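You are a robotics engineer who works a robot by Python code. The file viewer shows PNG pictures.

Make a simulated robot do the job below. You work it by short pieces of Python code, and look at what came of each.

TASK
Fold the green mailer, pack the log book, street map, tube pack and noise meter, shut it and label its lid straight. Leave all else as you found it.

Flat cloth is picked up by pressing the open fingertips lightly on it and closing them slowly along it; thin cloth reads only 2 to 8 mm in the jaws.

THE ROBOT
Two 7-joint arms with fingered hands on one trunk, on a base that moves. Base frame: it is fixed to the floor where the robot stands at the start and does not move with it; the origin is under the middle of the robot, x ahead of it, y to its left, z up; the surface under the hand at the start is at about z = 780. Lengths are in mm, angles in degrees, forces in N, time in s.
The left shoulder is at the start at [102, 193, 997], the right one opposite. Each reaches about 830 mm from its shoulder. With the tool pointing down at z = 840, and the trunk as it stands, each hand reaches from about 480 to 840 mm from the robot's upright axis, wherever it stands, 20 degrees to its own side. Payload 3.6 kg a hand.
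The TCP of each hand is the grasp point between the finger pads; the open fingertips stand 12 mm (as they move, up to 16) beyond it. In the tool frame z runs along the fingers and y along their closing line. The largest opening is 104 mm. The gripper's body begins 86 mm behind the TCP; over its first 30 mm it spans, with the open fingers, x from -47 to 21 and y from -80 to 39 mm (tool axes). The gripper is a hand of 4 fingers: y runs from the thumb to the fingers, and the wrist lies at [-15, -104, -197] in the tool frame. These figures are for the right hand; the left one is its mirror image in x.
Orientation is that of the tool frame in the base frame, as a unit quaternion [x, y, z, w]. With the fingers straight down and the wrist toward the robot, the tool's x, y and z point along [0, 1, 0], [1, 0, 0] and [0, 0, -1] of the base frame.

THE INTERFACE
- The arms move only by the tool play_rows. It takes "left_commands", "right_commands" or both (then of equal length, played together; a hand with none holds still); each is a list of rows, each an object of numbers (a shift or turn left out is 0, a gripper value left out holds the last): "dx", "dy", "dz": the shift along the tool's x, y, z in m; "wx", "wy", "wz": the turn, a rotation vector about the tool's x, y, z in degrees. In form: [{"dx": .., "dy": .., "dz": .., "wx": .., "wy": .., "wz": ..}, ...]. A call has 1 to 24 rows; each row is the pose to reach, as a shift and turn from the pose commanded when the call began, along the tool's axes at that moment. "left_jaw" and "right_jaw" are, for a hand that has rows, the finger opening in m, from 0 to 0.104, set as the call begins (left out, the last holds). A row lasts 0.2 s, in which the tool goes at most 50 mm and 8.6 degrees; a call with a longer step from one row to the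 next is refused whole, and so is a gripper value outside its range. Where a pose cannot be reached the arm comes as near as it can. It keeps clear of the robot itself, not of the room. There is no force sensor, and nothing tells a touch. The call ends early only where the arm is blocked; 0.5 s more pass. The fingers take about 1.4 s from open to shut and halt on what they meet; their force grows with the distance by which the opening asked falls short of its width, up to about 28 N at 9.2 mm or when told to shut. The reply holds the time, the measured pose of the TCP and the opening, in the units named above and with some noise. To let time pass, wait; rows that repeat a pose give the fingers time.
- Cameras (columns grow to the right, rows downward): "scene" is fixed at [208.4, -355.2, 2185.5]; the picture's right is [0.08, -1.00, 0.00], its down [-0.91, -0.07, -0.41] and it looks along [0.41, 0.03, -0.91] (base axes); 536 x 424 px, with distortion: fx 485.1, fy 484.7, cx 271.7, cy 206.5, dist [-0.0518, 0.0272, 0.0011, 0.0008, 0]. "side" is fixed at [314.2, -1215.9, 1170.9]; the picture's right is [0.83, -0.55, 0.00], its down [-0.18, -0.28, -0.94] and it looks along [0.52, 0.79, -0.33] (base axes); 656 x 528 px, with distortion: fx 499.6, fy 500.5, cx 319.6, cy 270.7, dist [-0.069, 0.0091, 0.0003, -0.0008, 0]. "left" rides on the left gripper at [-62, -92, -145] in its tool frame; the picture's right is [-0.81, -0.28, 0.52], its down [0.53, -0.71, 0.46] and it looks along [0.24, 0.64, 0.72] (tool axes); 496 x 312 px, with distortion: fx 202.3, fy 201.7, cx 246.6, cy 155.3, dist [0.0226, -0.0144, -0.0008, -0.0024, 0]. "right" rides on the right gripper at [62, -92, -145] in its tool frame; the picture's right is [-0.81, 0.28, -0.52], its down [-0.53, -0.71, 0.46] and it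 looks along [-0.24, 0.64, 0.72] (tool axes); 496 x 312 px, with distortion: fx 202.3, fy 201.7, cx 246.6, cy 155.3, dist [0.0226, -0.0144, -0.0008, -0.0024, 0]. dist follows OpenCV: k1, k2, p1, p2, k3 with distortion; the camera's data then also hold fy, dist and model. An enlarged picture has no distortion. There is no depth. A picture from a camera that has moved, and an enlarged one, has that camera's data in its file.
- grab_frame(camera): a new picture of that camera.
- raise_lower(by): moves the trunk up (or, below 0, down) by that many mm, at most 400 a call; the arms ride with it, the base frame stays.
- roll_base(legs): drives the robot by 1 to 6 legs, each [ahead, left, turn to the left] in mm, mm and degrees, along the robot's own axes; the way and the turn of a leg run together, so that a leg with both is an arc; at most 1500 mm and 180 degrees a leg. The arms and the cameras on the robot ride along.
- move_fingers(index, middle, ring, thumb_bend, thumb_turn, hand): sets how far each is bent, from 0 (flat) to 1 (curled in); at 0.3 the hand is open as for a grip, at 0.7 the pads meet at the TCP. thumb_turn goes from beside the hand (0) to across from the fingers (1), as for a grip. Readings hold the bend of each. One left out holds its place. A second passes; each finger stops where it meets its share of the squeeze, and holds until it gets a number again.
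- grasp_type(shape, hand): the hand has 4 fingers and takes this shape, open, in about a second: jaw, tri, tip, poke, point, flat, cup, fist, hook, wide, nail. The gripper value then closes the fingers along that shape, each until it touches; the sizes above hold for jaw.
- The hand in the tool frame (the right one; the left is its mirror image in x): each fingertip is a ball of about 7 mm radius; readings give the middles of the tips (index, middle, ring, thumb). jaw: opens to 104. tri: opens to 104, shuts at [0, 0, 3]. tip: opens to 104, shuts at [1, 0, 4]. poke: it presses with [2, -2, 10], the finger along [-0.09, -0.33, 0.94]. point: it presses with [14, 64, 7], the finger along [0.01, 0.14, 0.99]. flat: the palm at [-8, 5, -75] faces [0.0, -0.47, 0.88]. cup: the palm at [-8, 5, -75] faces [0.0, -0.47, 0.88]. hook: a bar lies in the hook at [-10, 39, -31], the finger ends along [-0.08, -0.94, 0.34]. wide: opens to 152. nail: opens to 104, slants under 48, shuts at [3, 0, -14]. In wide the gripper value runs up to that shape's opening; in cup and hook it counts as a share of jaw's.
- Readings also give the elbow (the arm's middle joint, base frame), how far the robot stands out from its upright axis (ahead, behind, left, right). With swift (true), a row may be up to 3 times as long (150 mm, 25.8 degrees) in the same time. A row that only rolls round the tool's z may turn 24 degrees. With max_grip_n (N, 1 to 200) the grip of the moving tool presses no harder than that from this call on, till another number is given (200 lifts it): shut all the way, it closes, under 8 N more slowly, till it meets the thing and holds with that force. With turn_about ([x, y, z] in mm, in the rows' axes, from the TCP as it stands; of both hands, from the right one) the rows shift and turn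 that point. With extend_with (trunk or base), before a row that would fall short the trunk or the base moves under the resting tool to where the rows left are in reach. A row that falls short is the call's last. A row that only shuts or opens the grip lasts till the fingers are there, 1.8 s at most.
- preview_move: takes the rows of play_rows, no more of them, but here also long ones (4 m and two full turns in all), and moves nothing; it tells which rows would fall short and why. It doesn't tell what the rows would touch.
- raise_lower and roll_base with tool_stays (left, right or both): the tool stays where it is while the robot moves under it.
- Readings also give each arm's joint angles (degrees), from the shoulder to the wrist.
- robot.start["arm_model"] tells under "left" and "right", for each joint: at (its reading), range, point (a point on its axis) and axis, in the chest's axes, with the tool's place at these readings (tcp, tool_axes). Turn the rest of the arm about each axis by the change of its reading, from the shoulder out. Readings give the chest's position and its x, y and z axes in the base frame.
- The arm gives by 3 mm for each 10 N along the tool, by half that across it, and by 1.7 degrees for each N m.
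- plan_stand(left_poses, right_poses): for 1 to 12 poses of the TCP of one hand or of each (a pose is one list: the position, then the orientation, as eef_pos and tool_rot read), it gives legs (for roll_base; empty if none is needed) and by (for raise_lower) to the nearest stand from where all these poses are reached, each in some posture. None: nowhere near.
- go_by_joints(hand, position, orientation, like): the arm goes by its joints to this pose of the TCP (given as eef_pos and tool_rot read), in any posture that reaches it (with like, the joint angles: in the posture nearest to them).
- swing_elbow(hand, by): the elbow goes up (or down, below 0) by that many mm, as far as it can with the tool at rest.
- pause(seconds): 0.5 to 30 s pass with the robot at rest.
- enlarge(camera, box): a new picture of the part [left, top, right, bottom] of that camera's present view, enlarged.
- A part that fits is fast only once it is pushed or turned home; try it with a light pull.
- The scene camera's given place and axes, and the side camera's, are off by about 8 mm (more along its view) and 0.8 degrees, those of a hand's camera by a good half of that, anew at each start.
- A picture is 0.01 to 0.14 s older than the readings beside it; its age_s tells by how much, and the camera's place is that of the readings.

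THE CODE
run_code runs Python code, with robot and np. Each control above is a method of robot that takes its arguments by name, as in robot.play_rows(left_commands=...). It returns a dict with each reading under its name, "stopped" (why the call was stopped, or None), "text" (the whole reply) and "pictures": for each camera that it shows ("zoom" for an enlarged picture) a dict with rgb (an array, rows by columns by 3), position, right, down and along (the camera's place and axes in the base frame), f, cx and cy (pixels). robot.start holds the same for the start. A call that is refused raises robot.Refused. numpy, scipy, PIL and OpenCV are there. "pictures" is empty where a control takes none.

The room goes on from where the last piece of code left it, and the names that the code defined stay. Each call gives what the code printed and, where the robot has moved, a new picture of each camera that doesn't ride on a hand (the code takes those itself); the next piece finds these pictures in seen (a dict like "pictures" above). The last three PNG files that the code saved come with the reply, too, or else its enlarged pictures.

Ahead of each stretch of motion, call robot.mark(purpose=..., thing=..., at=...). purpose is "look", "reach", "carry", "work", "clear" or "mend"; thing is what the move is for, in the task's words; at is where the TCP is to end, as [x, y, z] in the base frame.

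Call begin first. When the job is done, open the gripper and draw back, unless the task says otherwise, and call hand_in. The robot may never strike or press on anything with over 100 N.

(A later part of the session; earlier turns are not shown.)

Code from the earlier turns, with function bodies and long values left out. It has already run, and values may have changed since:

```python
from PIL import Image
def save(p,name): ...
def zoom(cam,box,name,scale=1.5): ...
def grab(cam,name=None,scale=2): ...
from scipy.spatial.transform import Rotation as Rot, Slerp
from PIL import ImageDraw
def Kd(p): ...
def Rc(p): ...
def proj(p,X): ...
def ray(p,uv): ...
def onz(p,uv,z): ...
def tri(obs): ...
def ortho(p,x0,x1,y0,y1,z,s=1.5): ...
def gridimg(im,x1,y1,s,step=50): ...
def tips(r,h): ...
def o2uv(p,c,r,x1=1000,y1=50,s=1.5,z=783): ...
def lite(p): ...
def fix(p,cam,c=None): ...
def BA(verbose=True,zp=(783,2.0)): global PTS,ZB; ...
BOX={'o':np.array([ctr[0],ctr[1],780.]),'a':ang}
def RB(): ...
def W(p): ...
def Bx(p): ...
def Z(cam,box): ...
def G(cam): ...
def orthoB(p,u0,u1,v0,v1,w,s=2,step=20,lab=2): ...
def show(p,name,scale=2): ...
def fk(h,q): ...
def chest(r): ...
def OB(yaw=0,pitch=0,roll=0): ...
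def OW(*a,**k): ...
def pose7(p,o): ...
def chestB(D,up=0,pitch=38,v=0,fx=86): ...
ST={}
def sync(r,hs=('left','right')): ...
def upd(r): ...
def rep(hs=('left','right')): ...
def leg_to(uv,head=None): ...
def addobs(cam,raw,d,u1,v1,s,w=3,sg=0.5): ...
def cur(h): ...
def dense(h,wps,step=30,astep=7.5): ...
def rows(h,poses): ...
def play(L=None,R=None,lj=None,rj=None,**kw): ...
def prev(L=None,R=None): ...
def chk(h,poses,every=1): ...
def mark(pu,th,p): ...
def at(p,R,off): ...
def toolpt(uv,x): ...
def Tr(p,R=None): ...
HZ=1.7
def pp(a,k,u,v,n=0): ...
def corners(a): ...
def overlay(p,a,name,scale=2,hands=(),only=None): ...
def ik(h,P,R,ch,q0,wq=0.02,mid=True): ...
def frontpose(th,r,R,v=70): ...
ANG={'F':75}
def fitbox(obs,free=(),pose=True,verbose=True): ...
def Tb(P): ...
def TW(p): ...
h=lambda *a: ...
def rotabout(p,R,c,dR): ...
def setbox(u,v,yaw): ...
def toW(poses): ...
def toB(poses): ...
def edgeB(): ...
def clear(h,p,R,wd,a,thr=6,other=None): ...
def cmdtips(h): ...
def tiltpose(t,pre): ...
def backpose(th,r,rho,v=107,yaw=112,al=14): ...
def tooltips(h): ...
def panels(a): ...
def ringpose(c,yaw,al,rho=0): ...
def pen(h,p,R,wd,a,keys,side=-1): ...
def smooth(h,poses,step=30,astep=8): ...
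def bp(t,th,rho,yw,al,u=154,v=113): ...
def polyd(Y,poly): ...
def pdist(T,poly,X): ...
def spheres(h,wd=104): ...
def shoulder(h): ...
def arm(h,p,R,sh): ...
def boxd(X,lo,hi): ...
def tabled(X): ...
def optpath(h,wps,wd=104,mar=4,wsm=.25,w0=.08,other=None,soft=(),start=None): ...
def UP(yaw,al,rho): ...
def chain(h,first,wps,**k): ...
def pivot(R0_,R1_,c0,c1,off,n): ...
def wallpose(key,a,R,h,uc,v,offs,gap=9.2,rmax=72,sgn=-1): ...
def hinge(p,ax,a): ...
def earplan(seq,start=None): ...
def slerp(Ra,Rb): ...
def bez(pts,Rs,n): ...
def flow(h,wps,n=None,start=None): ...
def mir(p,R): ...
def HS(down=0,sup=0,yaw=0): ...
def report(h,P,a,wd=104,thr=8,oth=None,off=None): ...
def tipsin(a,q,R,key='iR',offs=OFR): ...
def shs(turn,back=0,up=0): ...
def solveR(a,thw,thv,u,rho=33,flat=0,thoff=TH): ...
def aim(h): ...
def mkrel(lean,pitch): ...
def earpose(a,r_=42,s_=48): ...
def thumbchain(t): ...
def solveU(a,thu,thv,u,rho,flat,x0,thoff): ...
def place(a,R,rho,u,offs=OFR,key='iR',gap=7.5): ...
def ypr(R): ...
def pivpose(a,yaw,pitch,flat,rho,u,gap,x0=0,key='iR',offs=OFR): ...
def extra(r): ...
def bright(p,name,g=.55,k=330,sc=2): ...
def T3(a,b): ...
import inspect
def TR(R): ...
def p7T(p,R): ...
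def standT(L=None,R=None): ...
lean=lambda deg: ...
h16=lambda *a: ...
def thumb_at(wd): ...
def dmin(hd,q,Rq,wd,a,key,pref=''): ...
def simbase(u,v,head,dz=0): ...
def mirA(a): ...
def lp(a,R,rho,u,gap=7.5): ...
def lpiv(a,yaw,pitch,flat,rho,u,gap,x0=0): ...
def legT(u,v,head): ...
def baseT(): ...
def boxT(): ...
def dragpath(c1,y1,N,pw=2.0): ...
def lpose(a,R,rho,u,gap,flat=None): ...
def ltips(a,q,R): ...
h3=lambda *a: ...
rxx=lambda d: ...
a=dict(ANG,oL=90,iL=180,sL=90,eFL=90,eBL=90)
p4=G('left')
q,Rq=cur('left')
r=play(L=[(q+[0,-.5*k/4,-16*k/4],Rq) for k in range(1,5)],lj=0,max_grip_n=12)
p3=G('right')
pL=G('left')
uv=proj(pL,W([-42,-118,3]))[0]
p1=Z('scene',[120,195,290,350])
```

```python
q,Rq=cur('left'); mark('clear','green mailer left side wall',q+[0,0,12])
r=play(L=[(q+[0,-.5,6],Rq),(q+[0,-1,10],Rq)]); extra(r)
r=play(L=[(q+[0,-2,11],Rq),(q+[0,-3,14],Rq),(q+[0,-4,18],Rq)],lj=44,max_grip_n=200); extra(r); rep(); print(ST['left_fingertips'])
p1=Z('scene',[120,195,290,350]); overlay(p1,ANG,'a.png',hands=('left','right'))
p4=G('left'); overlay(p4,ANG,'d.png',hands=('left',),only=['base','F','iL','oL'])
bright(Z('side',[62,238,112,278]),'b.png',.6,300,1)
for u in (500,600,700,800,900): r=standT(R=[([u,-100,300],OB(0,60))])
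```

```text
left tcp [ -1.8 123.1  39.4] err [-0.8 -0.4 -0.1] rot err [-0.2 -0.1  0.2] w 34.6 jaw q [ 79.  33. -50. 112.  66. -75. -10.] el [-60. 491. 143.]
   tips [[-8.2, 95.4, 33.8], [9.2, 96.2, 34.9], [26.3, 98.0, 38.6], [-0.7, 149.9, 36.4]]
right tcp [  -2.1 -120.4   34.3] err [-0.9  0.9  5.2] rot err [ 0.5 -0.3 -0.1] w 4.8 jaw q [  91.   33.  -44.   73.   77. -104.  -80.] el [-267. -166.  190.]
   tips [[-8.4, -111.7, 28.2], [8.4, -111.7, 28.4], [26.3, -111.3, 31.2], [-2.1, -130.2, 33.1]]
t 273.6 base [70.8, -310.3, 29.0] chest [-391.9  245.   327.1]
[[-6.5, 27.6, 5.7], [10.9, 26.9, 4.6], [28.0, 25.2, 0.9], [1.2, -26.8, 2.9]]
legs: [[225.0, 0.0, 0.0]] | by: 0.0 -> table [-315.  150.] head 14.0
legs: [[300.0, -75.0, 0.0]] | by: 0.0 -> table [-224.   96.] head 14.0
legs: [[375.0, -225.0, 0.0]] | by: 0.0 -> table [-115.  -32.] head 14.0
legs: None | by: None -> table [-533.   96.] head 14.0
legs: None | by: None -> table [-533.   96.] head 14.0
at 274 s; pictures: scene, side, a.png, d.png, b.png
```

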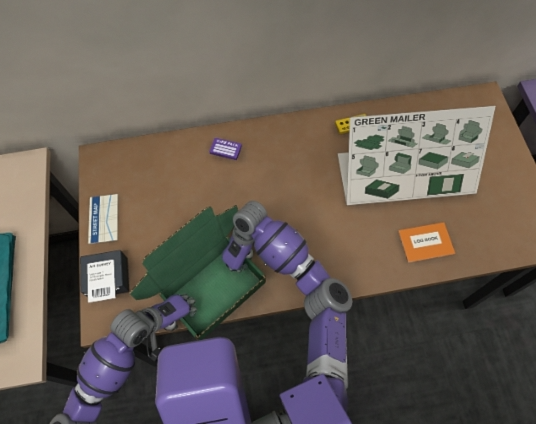

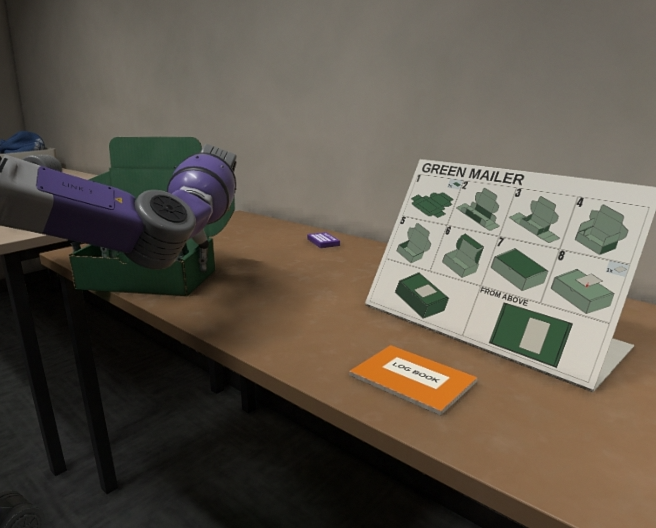

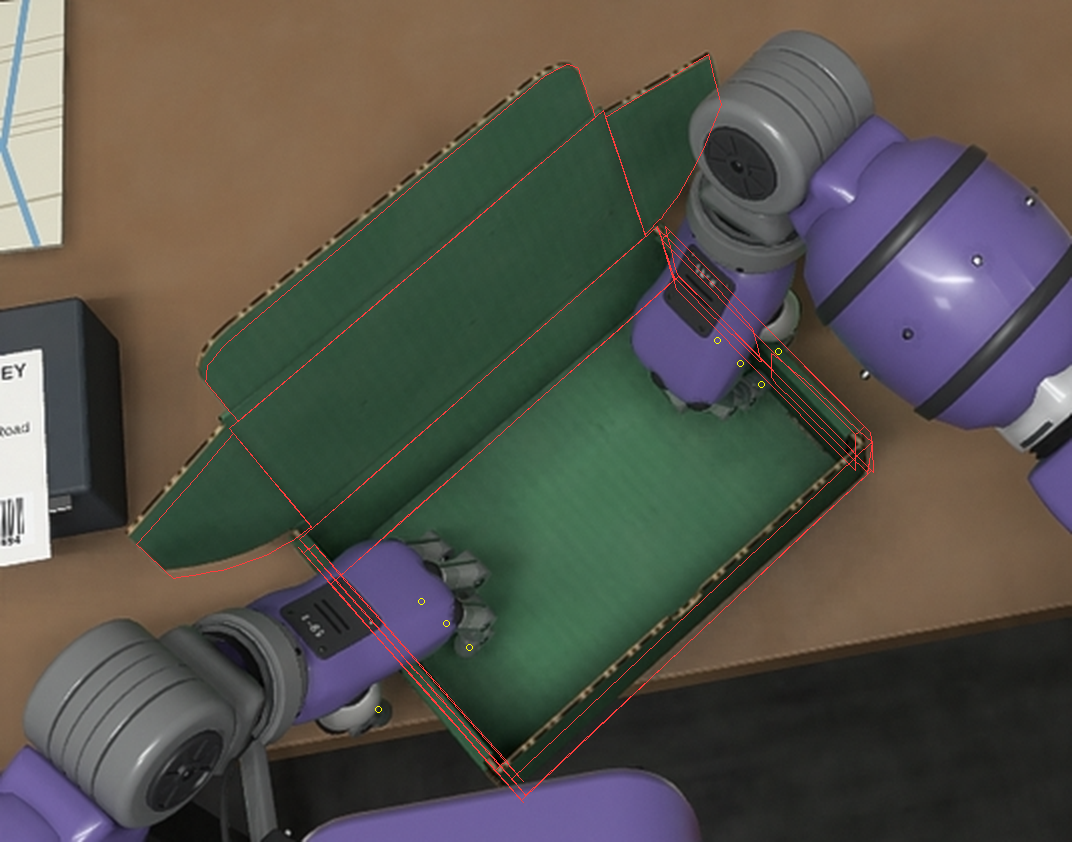

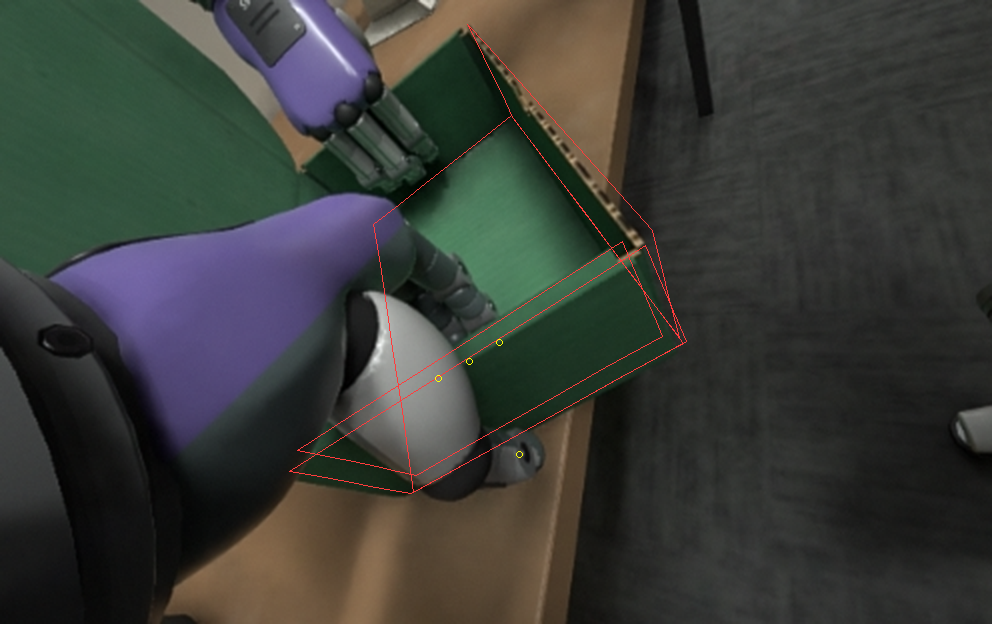

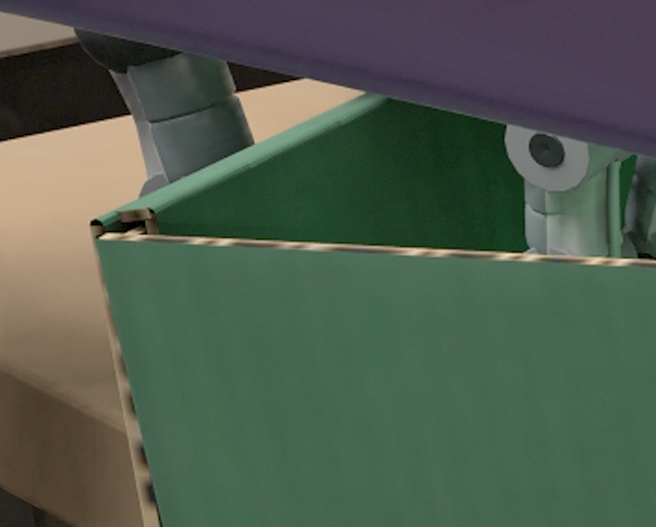

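```python
def fromT(p,R): return Bx(TW(p)), RB().inv()*TR(R)
def toT(p,R): return Tb(W(p)), TR(Rot.identity()).inv()*RB()*R
q,Rq=cur('left')
wait=fromT([-270,440,140],OB(-45,8,8))
L=flow('left',[(q+[0,1,45],Rq),(q+[-20,25,85],slerp(Rq,wait[1])(.2)),wait])
report('left',L,ANG,wd=44,thr=14); prev(L=L)
mark('clear','green mailer left side wall',L[-1][0])
qr,Rr=cur('right')
r=play(L=L,R=[(qr+[0,0,2],Rr)]); extra(r); rep()
lg=legT(-420,10,10); print(lg)
robot.mark(purpose='carry',thing='green mailer',at=[float(x) for x in TW([179,63,33])])
r=upd(robot.roll_base(legs=[lg],tool_stays='right')); extra(r); print(baseT()); rep(); sync(ST); print(aim('right'))
p1=Z('scene',[110,170,340,352]); overlay(p1,ANG,'a.png',hands=('left','right'))
p3=G('right'); overlay(p3,ANG,'d.png',only=['base','F','iL','oL'])
```

```text
0 [ -1. 124.  79.] [11. 65. 75.] D 378 q6 91 ballT 164 
1 [-15. 138. 116.] [ -1.  79. 113.] D 350 q6 93 ballT 196 
2 [-24. 162. 127.] [ -9. 104. 126.] D 322 q6 93 ballT 214 
3 [-30. 191. 132.] [-13. 132. 131.] D 298 q6 92 ballT 229 
4 [-34. 223. 135.] [-16. 166. 136.] D 276 q6 91 ballT 248 
5 [-37. 261. 137.] [-18. 204. 139.] D 258 q6 89 ballT 271 
6 [-40. 304. 139.] [-19. 247. 142.] D 246 q6 88 ballT 299 
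7 [-40. 328. 139.] [-19. 272. 143.] D 243 q6 87 ballT 315 
8 [-41. 352. 140.] [-19. 296. 144.] D 244 q6 87 ballT 330 
9 [-41. 379. 140.] [-19. 323. 145.] D 248 q6 88 ballT 346 
10 [-42. 406. 140.] [-18. 350. 146.] D 256 q6 89 ballT 361 
every row is in reach
left fingertips at the last pose, as now bent (base frame): [[258.0, 70.0, 919.0], [267.0, 84.0, 922.0], [273.0, 99.0, 928.0], [210.0, 104.0, 913.0]]
left tcp [-44.3 405.7 141.3] err [-2.6  0.   1.3] rot err [-0.7 -0.1  0.4] w 43.5 jaw q [ 77. 118. -57. 142. 129. -29. -55.] el [-285.  717.  416.]
   tips [[-43.6, 375.4, 140.3], [-27.2, 380.0, 143.2], [-11.5, 382.7, 149.8], [-50.2, 433.8, 134.2]]
right tcp [  -1.9 -121.7   32.7] err [-0.7 -0.4  1.6] rot err [ 0.6 -0.  -0.1] w 4.5 jaw q [  91.   33.  -44.   73.   77. -104.  -80.] el [-267. -166.  190.]
   tips [[-7.1, -113.5, 26.1], [9.5, -112.8, 26.8], [25.9, -112.1, 30.4], [-0.4, -130.8, 32.6]]
t 276.4 base [70.8, -310.3, 29.0] chest [-391.8  244.8  327.4]
[92.93531837097309, -107.46645006052421, -4.038678435384966]
(array([-423.2,   11. ]), np.float64(9.6))
left tcp [  8.6 241.6 139.9] err [  50.3 -164.1   -0.1] rot err [-0.5  0.2 -3.9] w 43.5 jaw q [ 77. 118. -56. 142. 129. -30. -55.] el [-208.  570.  419.]
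   tips [[7.0, 211.2, 138.8], [23.7, 214.6, 141.6], [39.6, 216.1, 148.1], [4.9, 270.0, 133.0]]
right tcp [  -3.2 -121.8   33.1] err [-1.9 -0.6  2. ] rot err [ 0.6 -0.2 -0.2] w 5.1 jaw q [  85.   24.  -48.   96.   75. -104.  -56.] el [-233. -273.  150.]
   tips [[-11.4, -112.5, 26.0], [8.3, -113.0, 27.2], [23.6, -112.9, 30.1], [-2.8, -130.7, 32.9]]
t 279.9 base [199.0, -363.8, 24.6] chest [-348.9  107.1  327.8]
[[-0.2  0.2  1. ]
 [-0.1  0.8  0.8]
 [-0.6  0.4  0.9]
 [-0.9  0.2  0.1]]
at 280 s; pictures: scene, side, a.png, d.png
```

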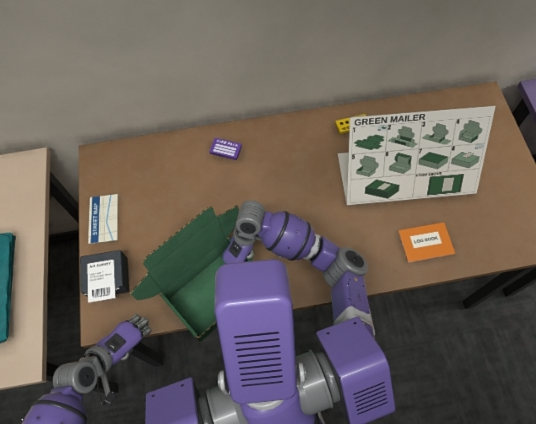

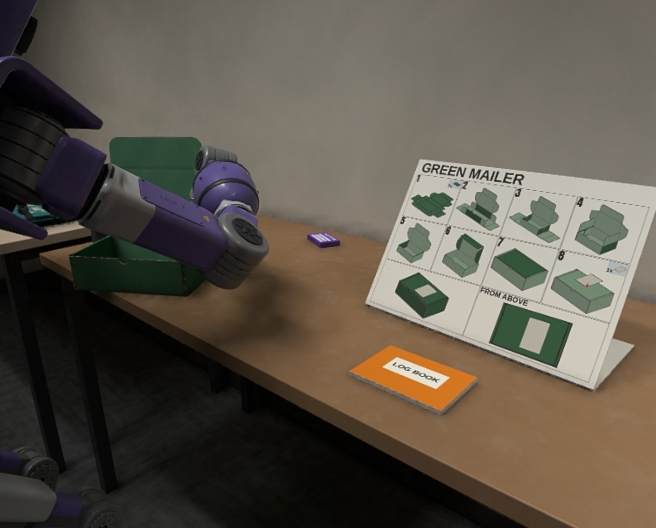

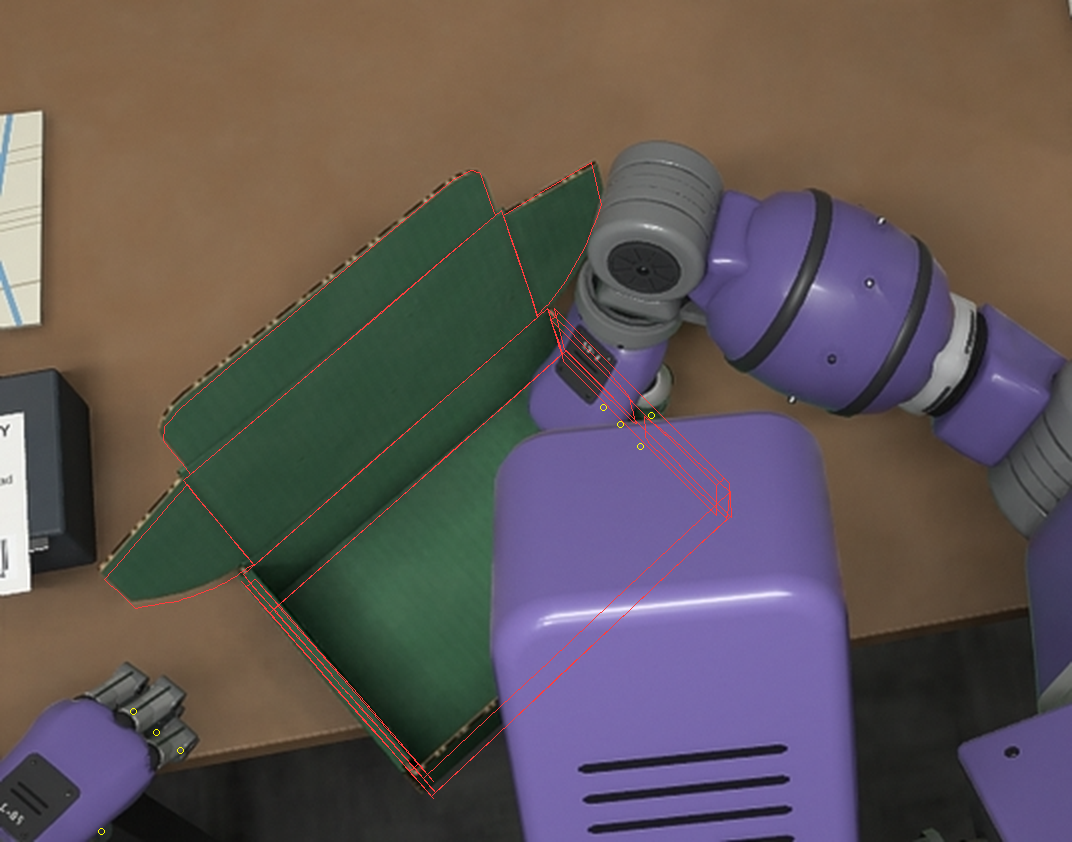

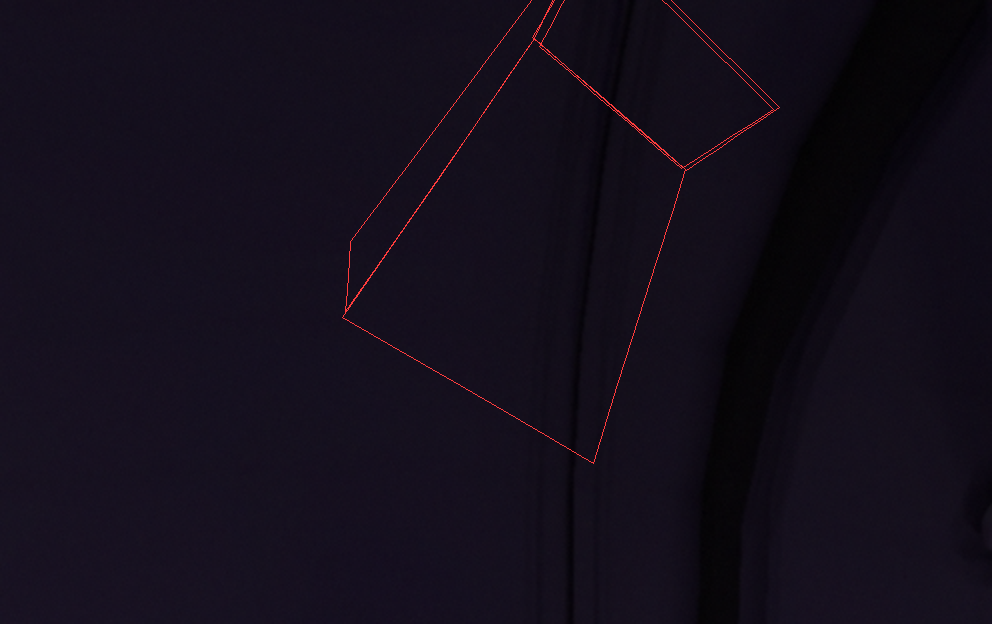

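```python
obs=[(p1,h(101,568),'dL',279,180,0),(p1,h(594,161),'dR',279,-180,0),(p1,h(184,479),'dL',302,115,0),(p1,h(503,211),'dR',302,-115,0),(p1,h(243,569),'B',154.5,123.3,0),(p1,h(415,771),'F',-155,123.3,0)]
fitbox(obs,['B'])
(c0,y0)=boxT(); BOXsv=dict(BOX); qRb,RRb=cur('right'); qRb=qRb+[0,0,0.5]
DP=dragpath([150,180],15,9,1.0); RW=[]
for c,yw in DP:
    setbox(c[0],c[1],yw); RW.append((W(qRb),RB()*RRb))
BOX.update(BOXsv); Rp=[(Bx(p_),RB().inv()*R_) for p_,R_ in RW]; prev(R=Rp)
robot.mark(purpose='carry',thing='green mailer',at=[float(x) for x in RW[-1][0]])
r=play(R=Rp); extra(r); setbox(150,180,15); rep()
p1=Z('scene',[110,130,320,296]); overlay(p1,ANG,'a.png',hands=('left','right'))
p4=G('left'); overlay(p4,ANG,'d.png',only=['base','F','iL','oL','iR'])
```

```text
box in table frame [ -5.9 128.2   0. ] yaw 33.05 {'F': 85.5, 'tilt': 0.0, 'B': 87.2, 'lid': 0.0, 'oL': 90.0, 'eBL': 90.0, 'rx': 0.0, 'ry': 0.0, 'dz': 0.0, 'eBR': 90.0, 'oR': 90.0, 'eFR': 92.0, 'eFL': 90.0, 'iR': 180.0, 'sR': 90.0, 'iL': 180.0, 'sL': 90.0} res mm [ 0.1  1.  -0.4 -0.5  0.4 -1.   0.8  0.7 -1.8 -1.4  1.   1. ]
every row is in reach
right fingertips at the last pose, as now bent (base frame): [[753.0, -156.0, 807.0], [770.0, -147.0, 808.0], [783.0, -139.0, 811.0], [770.0, -168.0, 813.0]]
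left tcp [-237.9  220.8  140. ] err [-0.2  0.   0.1] rot err [ 0. -0.  0.] w 43.5 jaw q [ 77. 118. -56. 142. 129. -30. -55.] el [-549.  462.  419.]
   tips [[-229.7, 191.6, 138.9], [-215.0, 200.2, 141.7], [-200.4, 206.7, 148.2], [-250.7, 246.6, 133.1]]
right tcp [  -5.9 -121.8   33.7] err [-0.7 -0.3  0.1] rot err [0.1 0.2 0.1] w 5.4 jaw q [ 99.  12. -51.  58.  70. -94. -60.] el [-250. -282.  206.]
   tips [[-11.4, -112.9, 27.3], [5.7, -112.3, 27.3], [21.2, -111.9, 29.7], [-4.0, -131.9, 32.6]]
t 282.2 base [199.1, -363.8, 24.6] chest [-532.6  -22.   327.4]
at 282 s; pictures: scene, side, a.png, d.png
```

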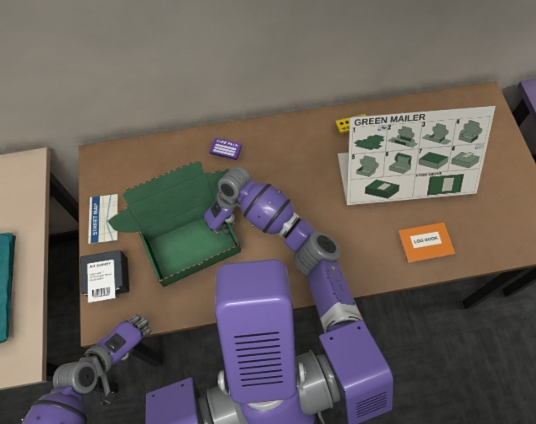

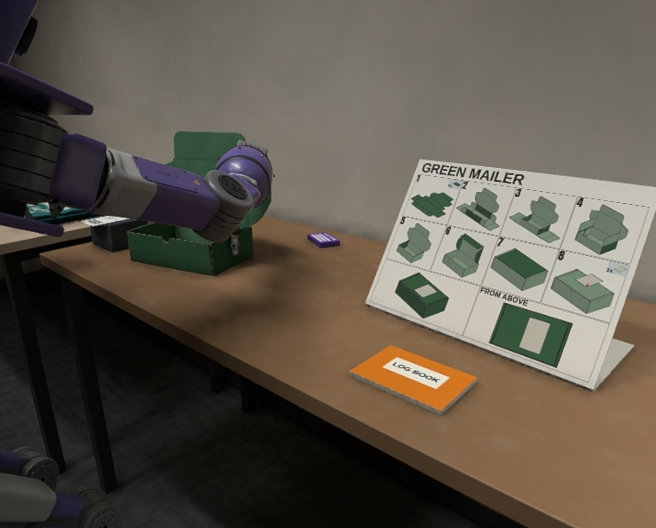

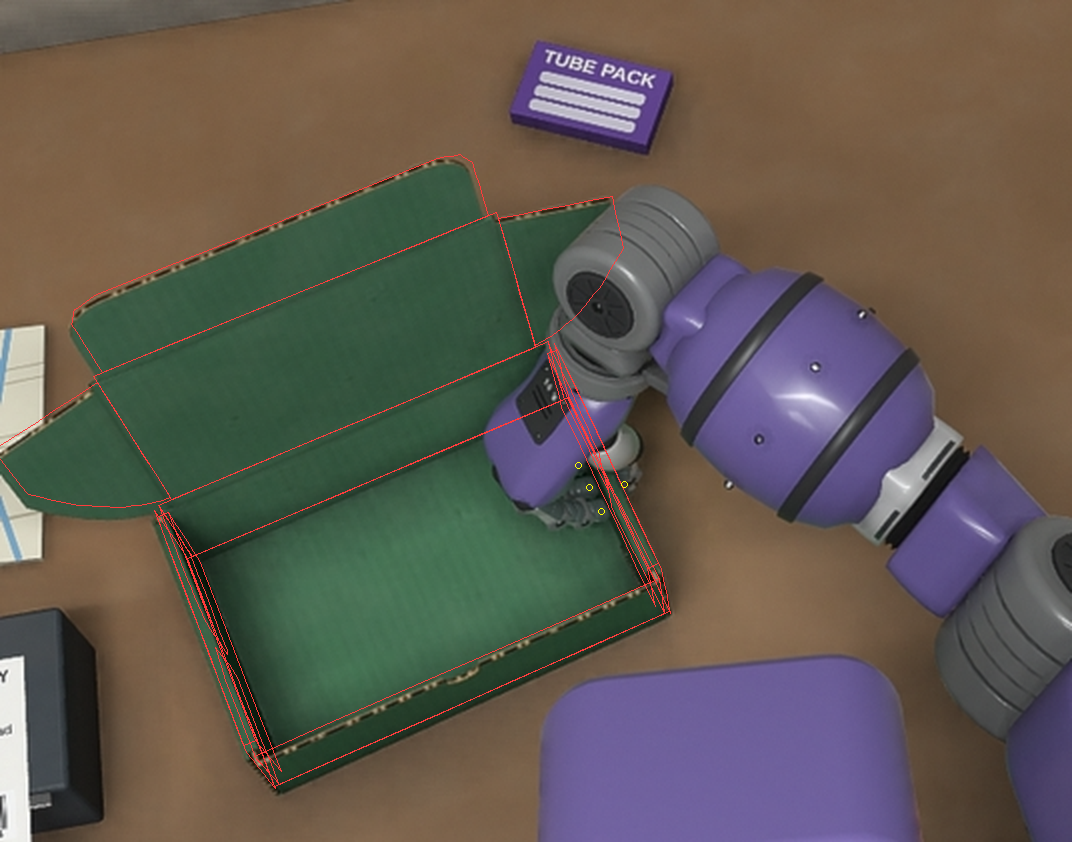

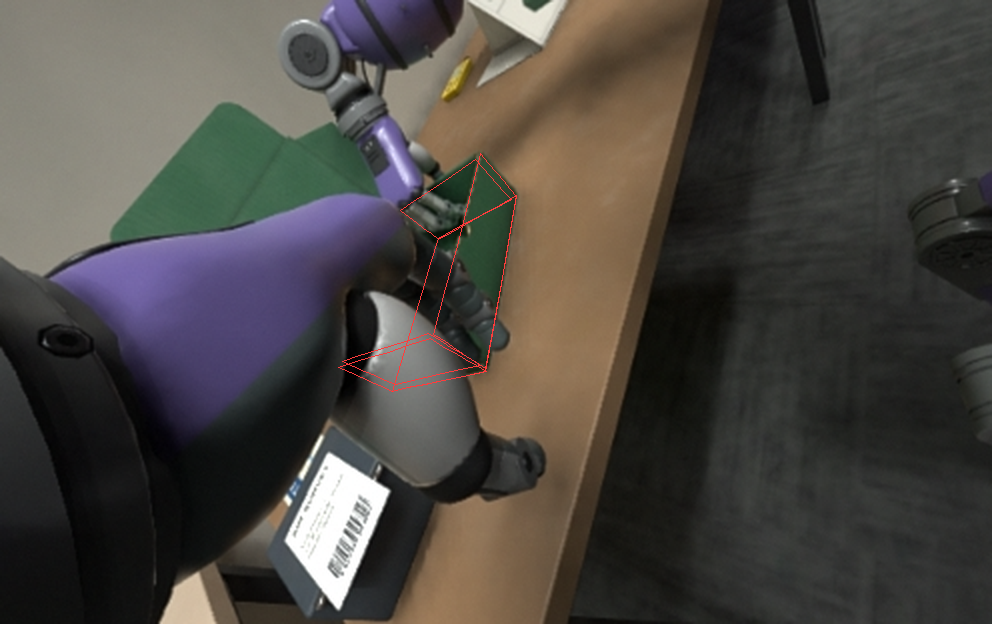

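```python
pB1=Z('scene',[392,214,464,271]); show(pB1,'a.png')
pB2=Z('side',[342,325,486,441]); show(pB2,'b.png')
pM1=Z('scene',[68,185,148,248]); show(pM1,'d.png')
```

```text
at 282 s; pictures: a.png, b.png, d.png
```

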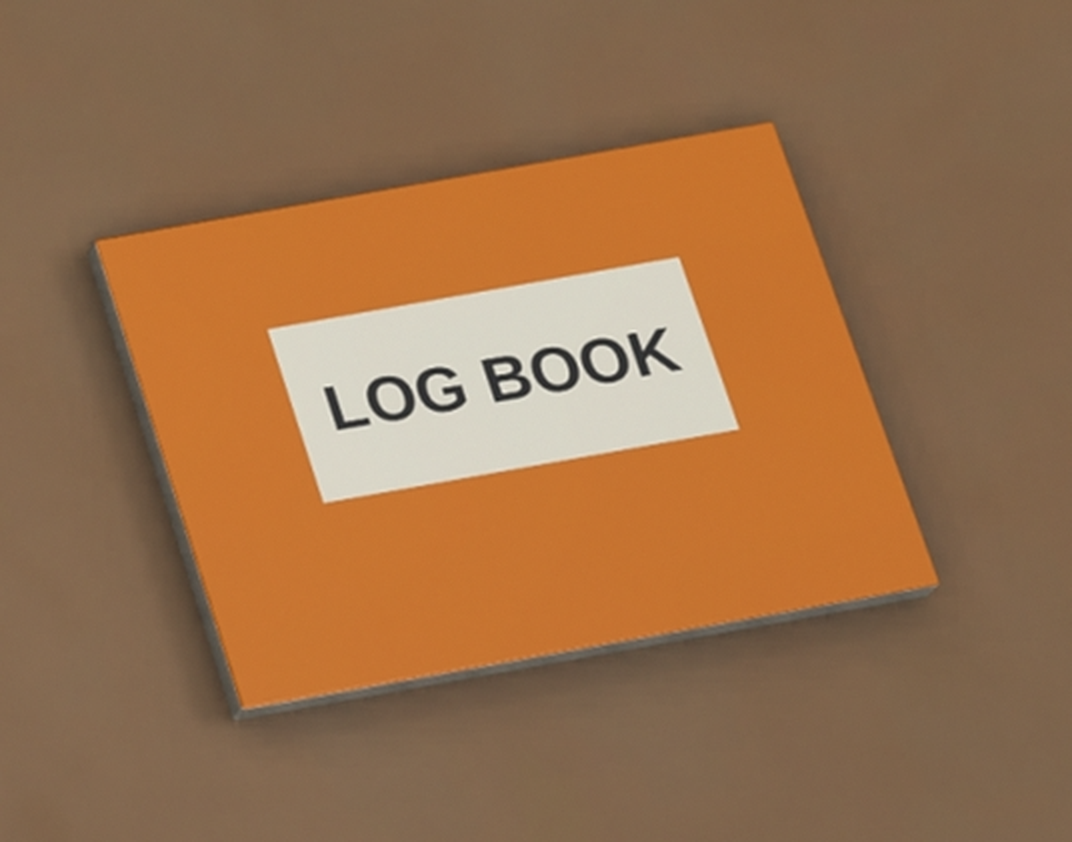

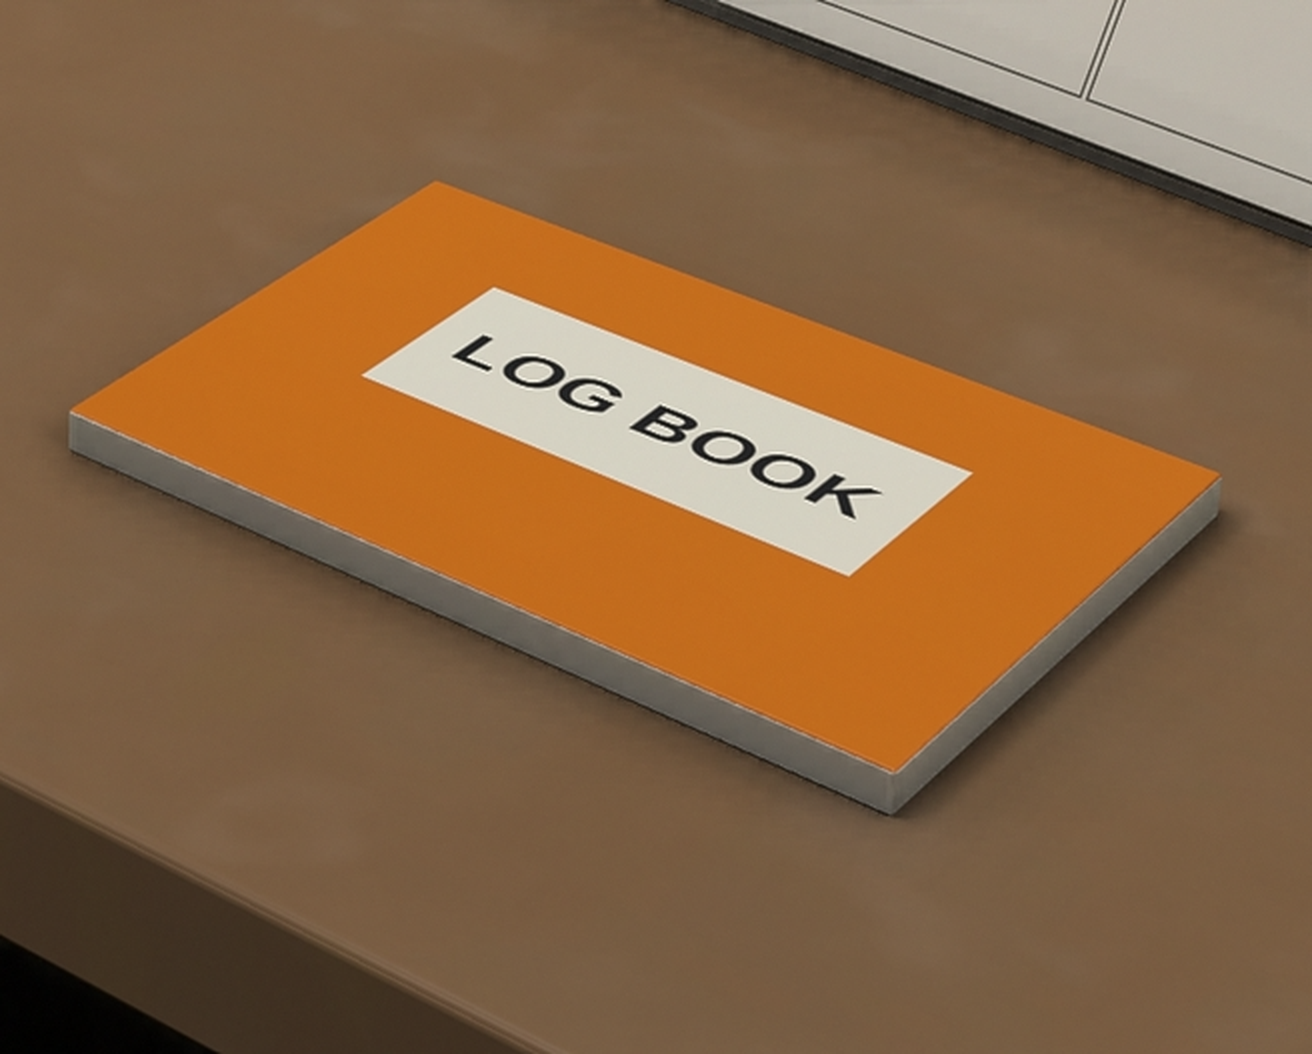

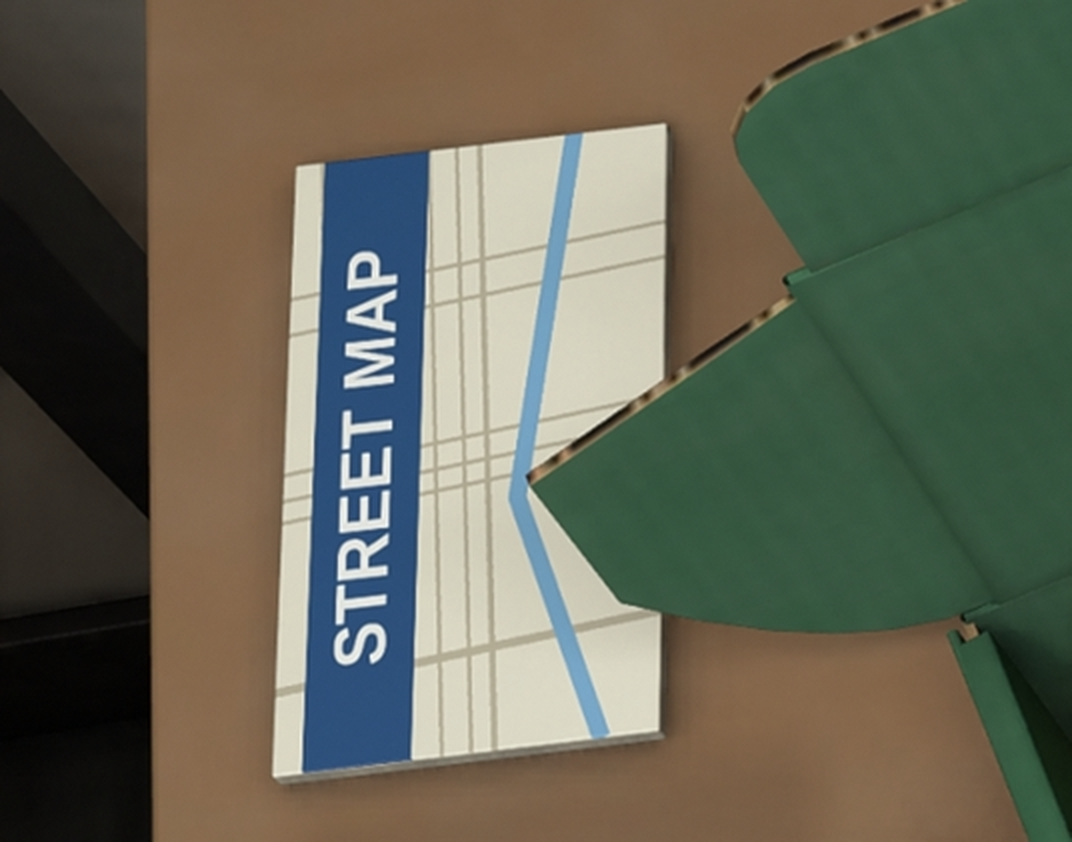

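```python
BK=[]
for a_,b_ in zip([(97,241),(773,123),(938,582),(244,708)],[(436,181),(1221,475),(894,770),(71,412)]):
    X,e=tri([(pB1,h(*a_)),(pB2,h(*b_))]); BK.append(Tb(X)); print(Tb(X).round(1),e)
for a_,b_ in [((236,719),(70,450)),((930,595),(892,815))]:
    X,e=tri([(pB1,h(*a_)),(pB2,h(*b_))]); print('bottom',Tb(X).round(1),e)
BK=np.array(BK)
def rectfit(C):
    c=C.mean(0); a=(C[0]-C[3]+C[1]-C[2])/2; b=(C[0]-C[1]+C[3]-C[2])/2
    yaw=(np.degrees(np.arctan2(a[1],a[0]))*np.linalg.norm(a)+(np.degrees(np.arctan2(b[1],b[0]))-90)*np.linalg.norm(b))/(np.linalg.norm(a)+np.linalg.norm(b))
    print('centre',c.round(1),'u-size',np.linalg.norm(a).round(1),'v-size',np.linalg.norm(b).round(1),'yaw',round(yaw,1)); return c,yaw
cBK,yBK=rectfit(BK)
MP=np.array([Tb(onz(pM1,h(*a_),786)[0]) for a_ in [(297,166),(666,124),(659,732),(274,776)]]); cMP,yMP=rectfit(MP)
print('map edge',Tb(onz(pM1,h(279,784),780)[0]).round(1),MP[3].round(1))
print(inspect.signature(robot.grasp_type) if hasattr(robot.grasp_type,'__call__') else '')
```

```text
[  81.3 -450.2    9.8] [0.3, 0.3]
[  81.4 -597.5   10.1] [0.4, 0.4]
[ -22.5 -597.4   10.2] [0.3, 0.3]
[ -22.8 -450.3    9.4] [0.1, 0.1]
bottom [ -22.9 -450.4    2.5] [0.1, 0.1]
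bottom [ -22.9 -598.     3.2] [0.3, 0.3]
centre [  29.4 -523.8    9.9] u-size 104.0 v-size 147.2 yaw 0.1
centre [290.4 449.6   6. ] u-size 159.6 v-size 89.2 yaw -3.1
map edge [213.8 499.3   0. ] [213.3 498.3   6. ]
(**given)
at 282 s; pictures: none, as the robot has not moved
```

```python
print('HZ',HZ)
q,Rq=cur('right')
hovB=fromT([29.4,-519,62],OB(0))
mark('clear','green mailer right side wall',q+[0,0,70])
r=play(R=[(q+[0,-.5,.5],Rq),(q+[0,-1,2],Rq),(q+[0,-2,6],Rq)],rj=50); extra(r); rep(['right']); print(ST['right_fingertips'])
p1=Z('scene',[110,150,290,292]); overlay(p1,ANG,'a.png',hands=('right',))
bright(Z('side',[190,220,270,285]),'b.png',.6,300,1)
```

```text
HZ 1.7
right tcp [  -6.9 -123.2   40.3] err [-1.7  0.3  0.7] rot err [-0.1  0.2  0. ] w 48.4 jaw q [ 99.  12. -50.  58.  70. -94. -60.] el [-247. -282.  209.]
   tips [[-13.4, -93.0, 27.7], [2.9, -93.8, 27.4], [19.7, -92.2, 31.2], [-5.9, -155.7, 46.2]]
t 284.5 base [199.1, -363.9, 24.6] chest [-532.5  -22.   327.4]
[[5.6, 32.7, 4.0], [-10.7, 31.6, 4.3], [-27.4, 31.6, 0.0], [-0.2, -32.9, 3.2]]
at 284 s; pictures: scene, side, a.png, b.png
```

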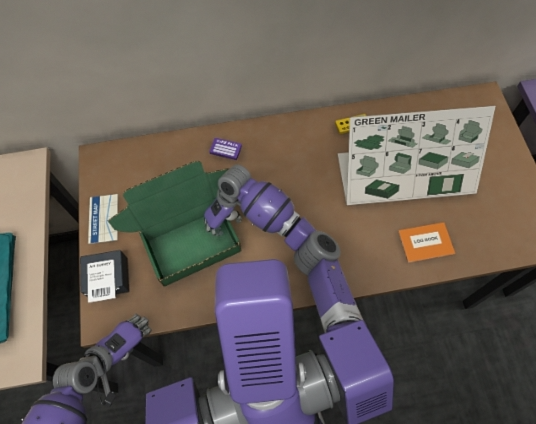

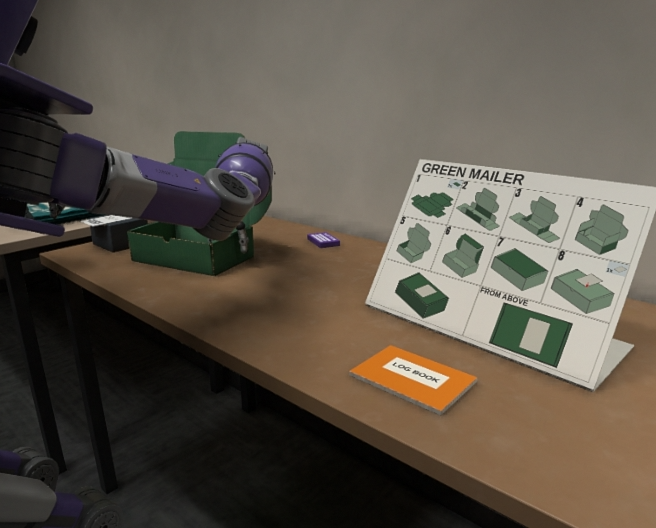

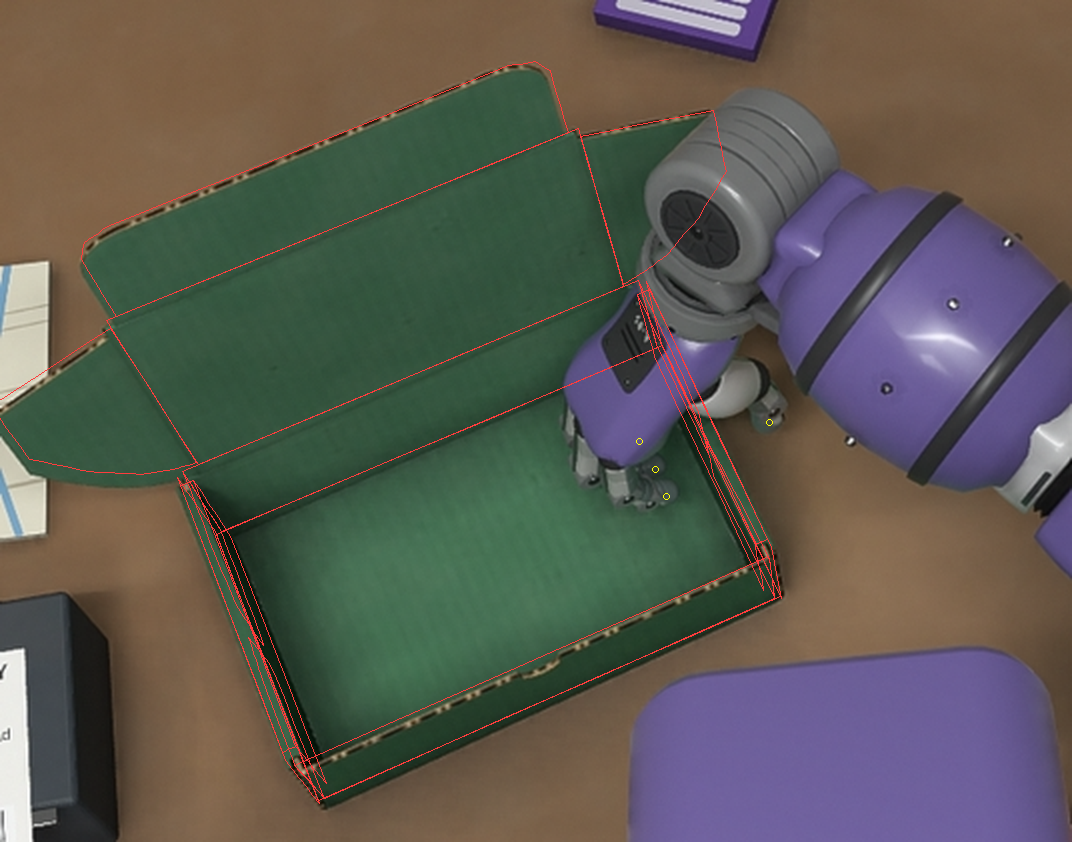

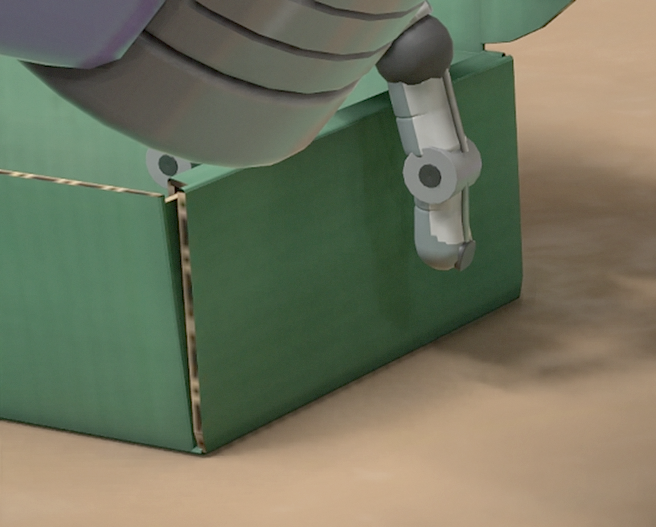

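```python
q,Rq=cur('right'); sl_=slerp(Rq,hovB[1])
P=flow('right',[(q+[0,-2,40],Rq),(q+[-8,-14,76],sl_(.06)),(fromT([120,-60,130],OB(0))[0],sl_(.28)),(fromT([50,-350,110],OB(0))[0],sl_(.8)),hovB])
report('right',P,ANG,wd=50,thr=12); prev(R=P)
robot.mark(purpose='reach',thing='log book',at=[float(x) for x in TW([29.4,-519,10])])
r=play(R=P,rj=104); extra(r)
r=upd(robot.grasp_type(shape='wide',hand='right')); extra(r); rep(['right']); print(ST['right_fingertips'],ST['right_bend'])
def overT(p,polys,name,hands=(),scale=2):
    im=Image.fromarray(p['rgb']); im=im.resize((int(im.width*scale),int(im.height*scale)),Image.LANCZOS); d=ImageDraw.Draw(im)
    for C in polys:
        pts=np.concatenate([np.linspace(C[i],C[(i+1)%len(C)],8) for i in range(len(C))]); uv=(proj(p,TW(pts))+.5)*scale
        for i in range(len(uv)-1): d.line([tuple(uv[i]),tuple(uv[i+1])],fill=(0,255,255))
    for hd in hands:
        for uv in (proj(p,tips(ST,hd))+.5)*scale: d.ellipse([uv[0]-3,uv[1]-3,uv[0]+3,uv[1]+3],outline=(255,255,0))
    im.save(name)
BK7=BK.copy(); BK7[:,2]=7
p3=G('right'); overT(p3,[BK7],'d.png',('right',))
p1=Z('scene',[100,150,290,300]); overlay(p1,ANG,'a.png')
p2=Z('side',[300,270,500,431]); overT(p2,[BK],'b.png',('right',),1.5)
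```

```text
0 [  -5. -125.   77.] [  4. -69.  58.] D 549 q6 97 ballT 194 
1 [ -12. -136.  114.] [  3. -81.  95.] D 533 q6 99 ballT 221 
2 [ -29. -156.  123.] [  -7. -102.  105.] D 506 q6 99 ballT 222 
3 [ -55. -182.  128.] [ -26. -132.  111.] D 470 q6 99 ballT 220 
4 [ -82. -212.  130.] [ -47. -165.  114.] D 436 q6 99 ballT 216 
5 [-103. -241.  130.] [ -62. -199.  115.] D 409 q6 99 ballT 212 
6 [-123. -272.  129.] [ -77. -235.  116.] D 387 q6 99 ballT 208 
7 [-143. -304.  127.] [ -92. -273.  115.] D 369 q6 99 ballT 203 
8 [-161. -338.  125.] [-107. -313.  114.] D 355 q6 98 ballT 198 
9 [-179. -372.  122.] [-122. -354.  113.] D 347 q6 98 ballT 192 
10 [-196. -407.  119.] [-138. -395.  111.] D 345 q6 98 ballT 186 
11 [-213. -441.  115.] [-153. -437.  108.] D 346 q6 97 ballT 180 
12 [-229. -475.  111.] [-169. -478.  105.] D 352 q6 97 ballT 174 
13 [-244. -509.  106.] [-184. -517.  101.] D 363 q6 96 ballT 169 
14 [-258. -542.   98.] [-200. -555.   93.] D 378 q6 95 ballT 162 
15 [-272. -576.   87.] [-214. -593.   83.] D 396 q6 93 ballT 155 
16 [-285. -610.   75.] [-229. -632.   71.] D 417 q6 91 ballT 147 
17 [-297. -644.   62.] [-243. -670.   58.] D 440 q6 88 ballT 140 
every row is in reach
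right fingertips at the last pose, as now bent (base frame): [[801.0, -745.0, 840.0], [805.0, -761.0, 840.0], [810.0, -778.0, 844.0], [740.0, -767.0, 841.0]]
right tcp [-296.5 -643.    64.2] err [0.9 1.  2.2] rot err [-0.1  0.2 -0. ] w 151.1 wide q [ 11.  51.  56.  98.  64. -82. -16.] el [-609. -468.  142.]
   tips [[-215.3, -658.8, 77.8], [-220.5, -675.2, 75.7], [-226.8, -690.0, 78.0], [-376.9, -622.2, 77.4]]
t 290.1 base [199.1, -363.9, 24.6] chest [-533.1  -22.   324.7]
[[5.7, 82.4, -13.9], [-11.5, 81.7, -11.7], [-27.4, 79.4, -14.0], [-0.8, -83.1, -12.9]] [0.15, 0.17, 0.16, 0.0, 1.0]
at 290 s; pictures: scene, side, d.png, a.png, b.png
```

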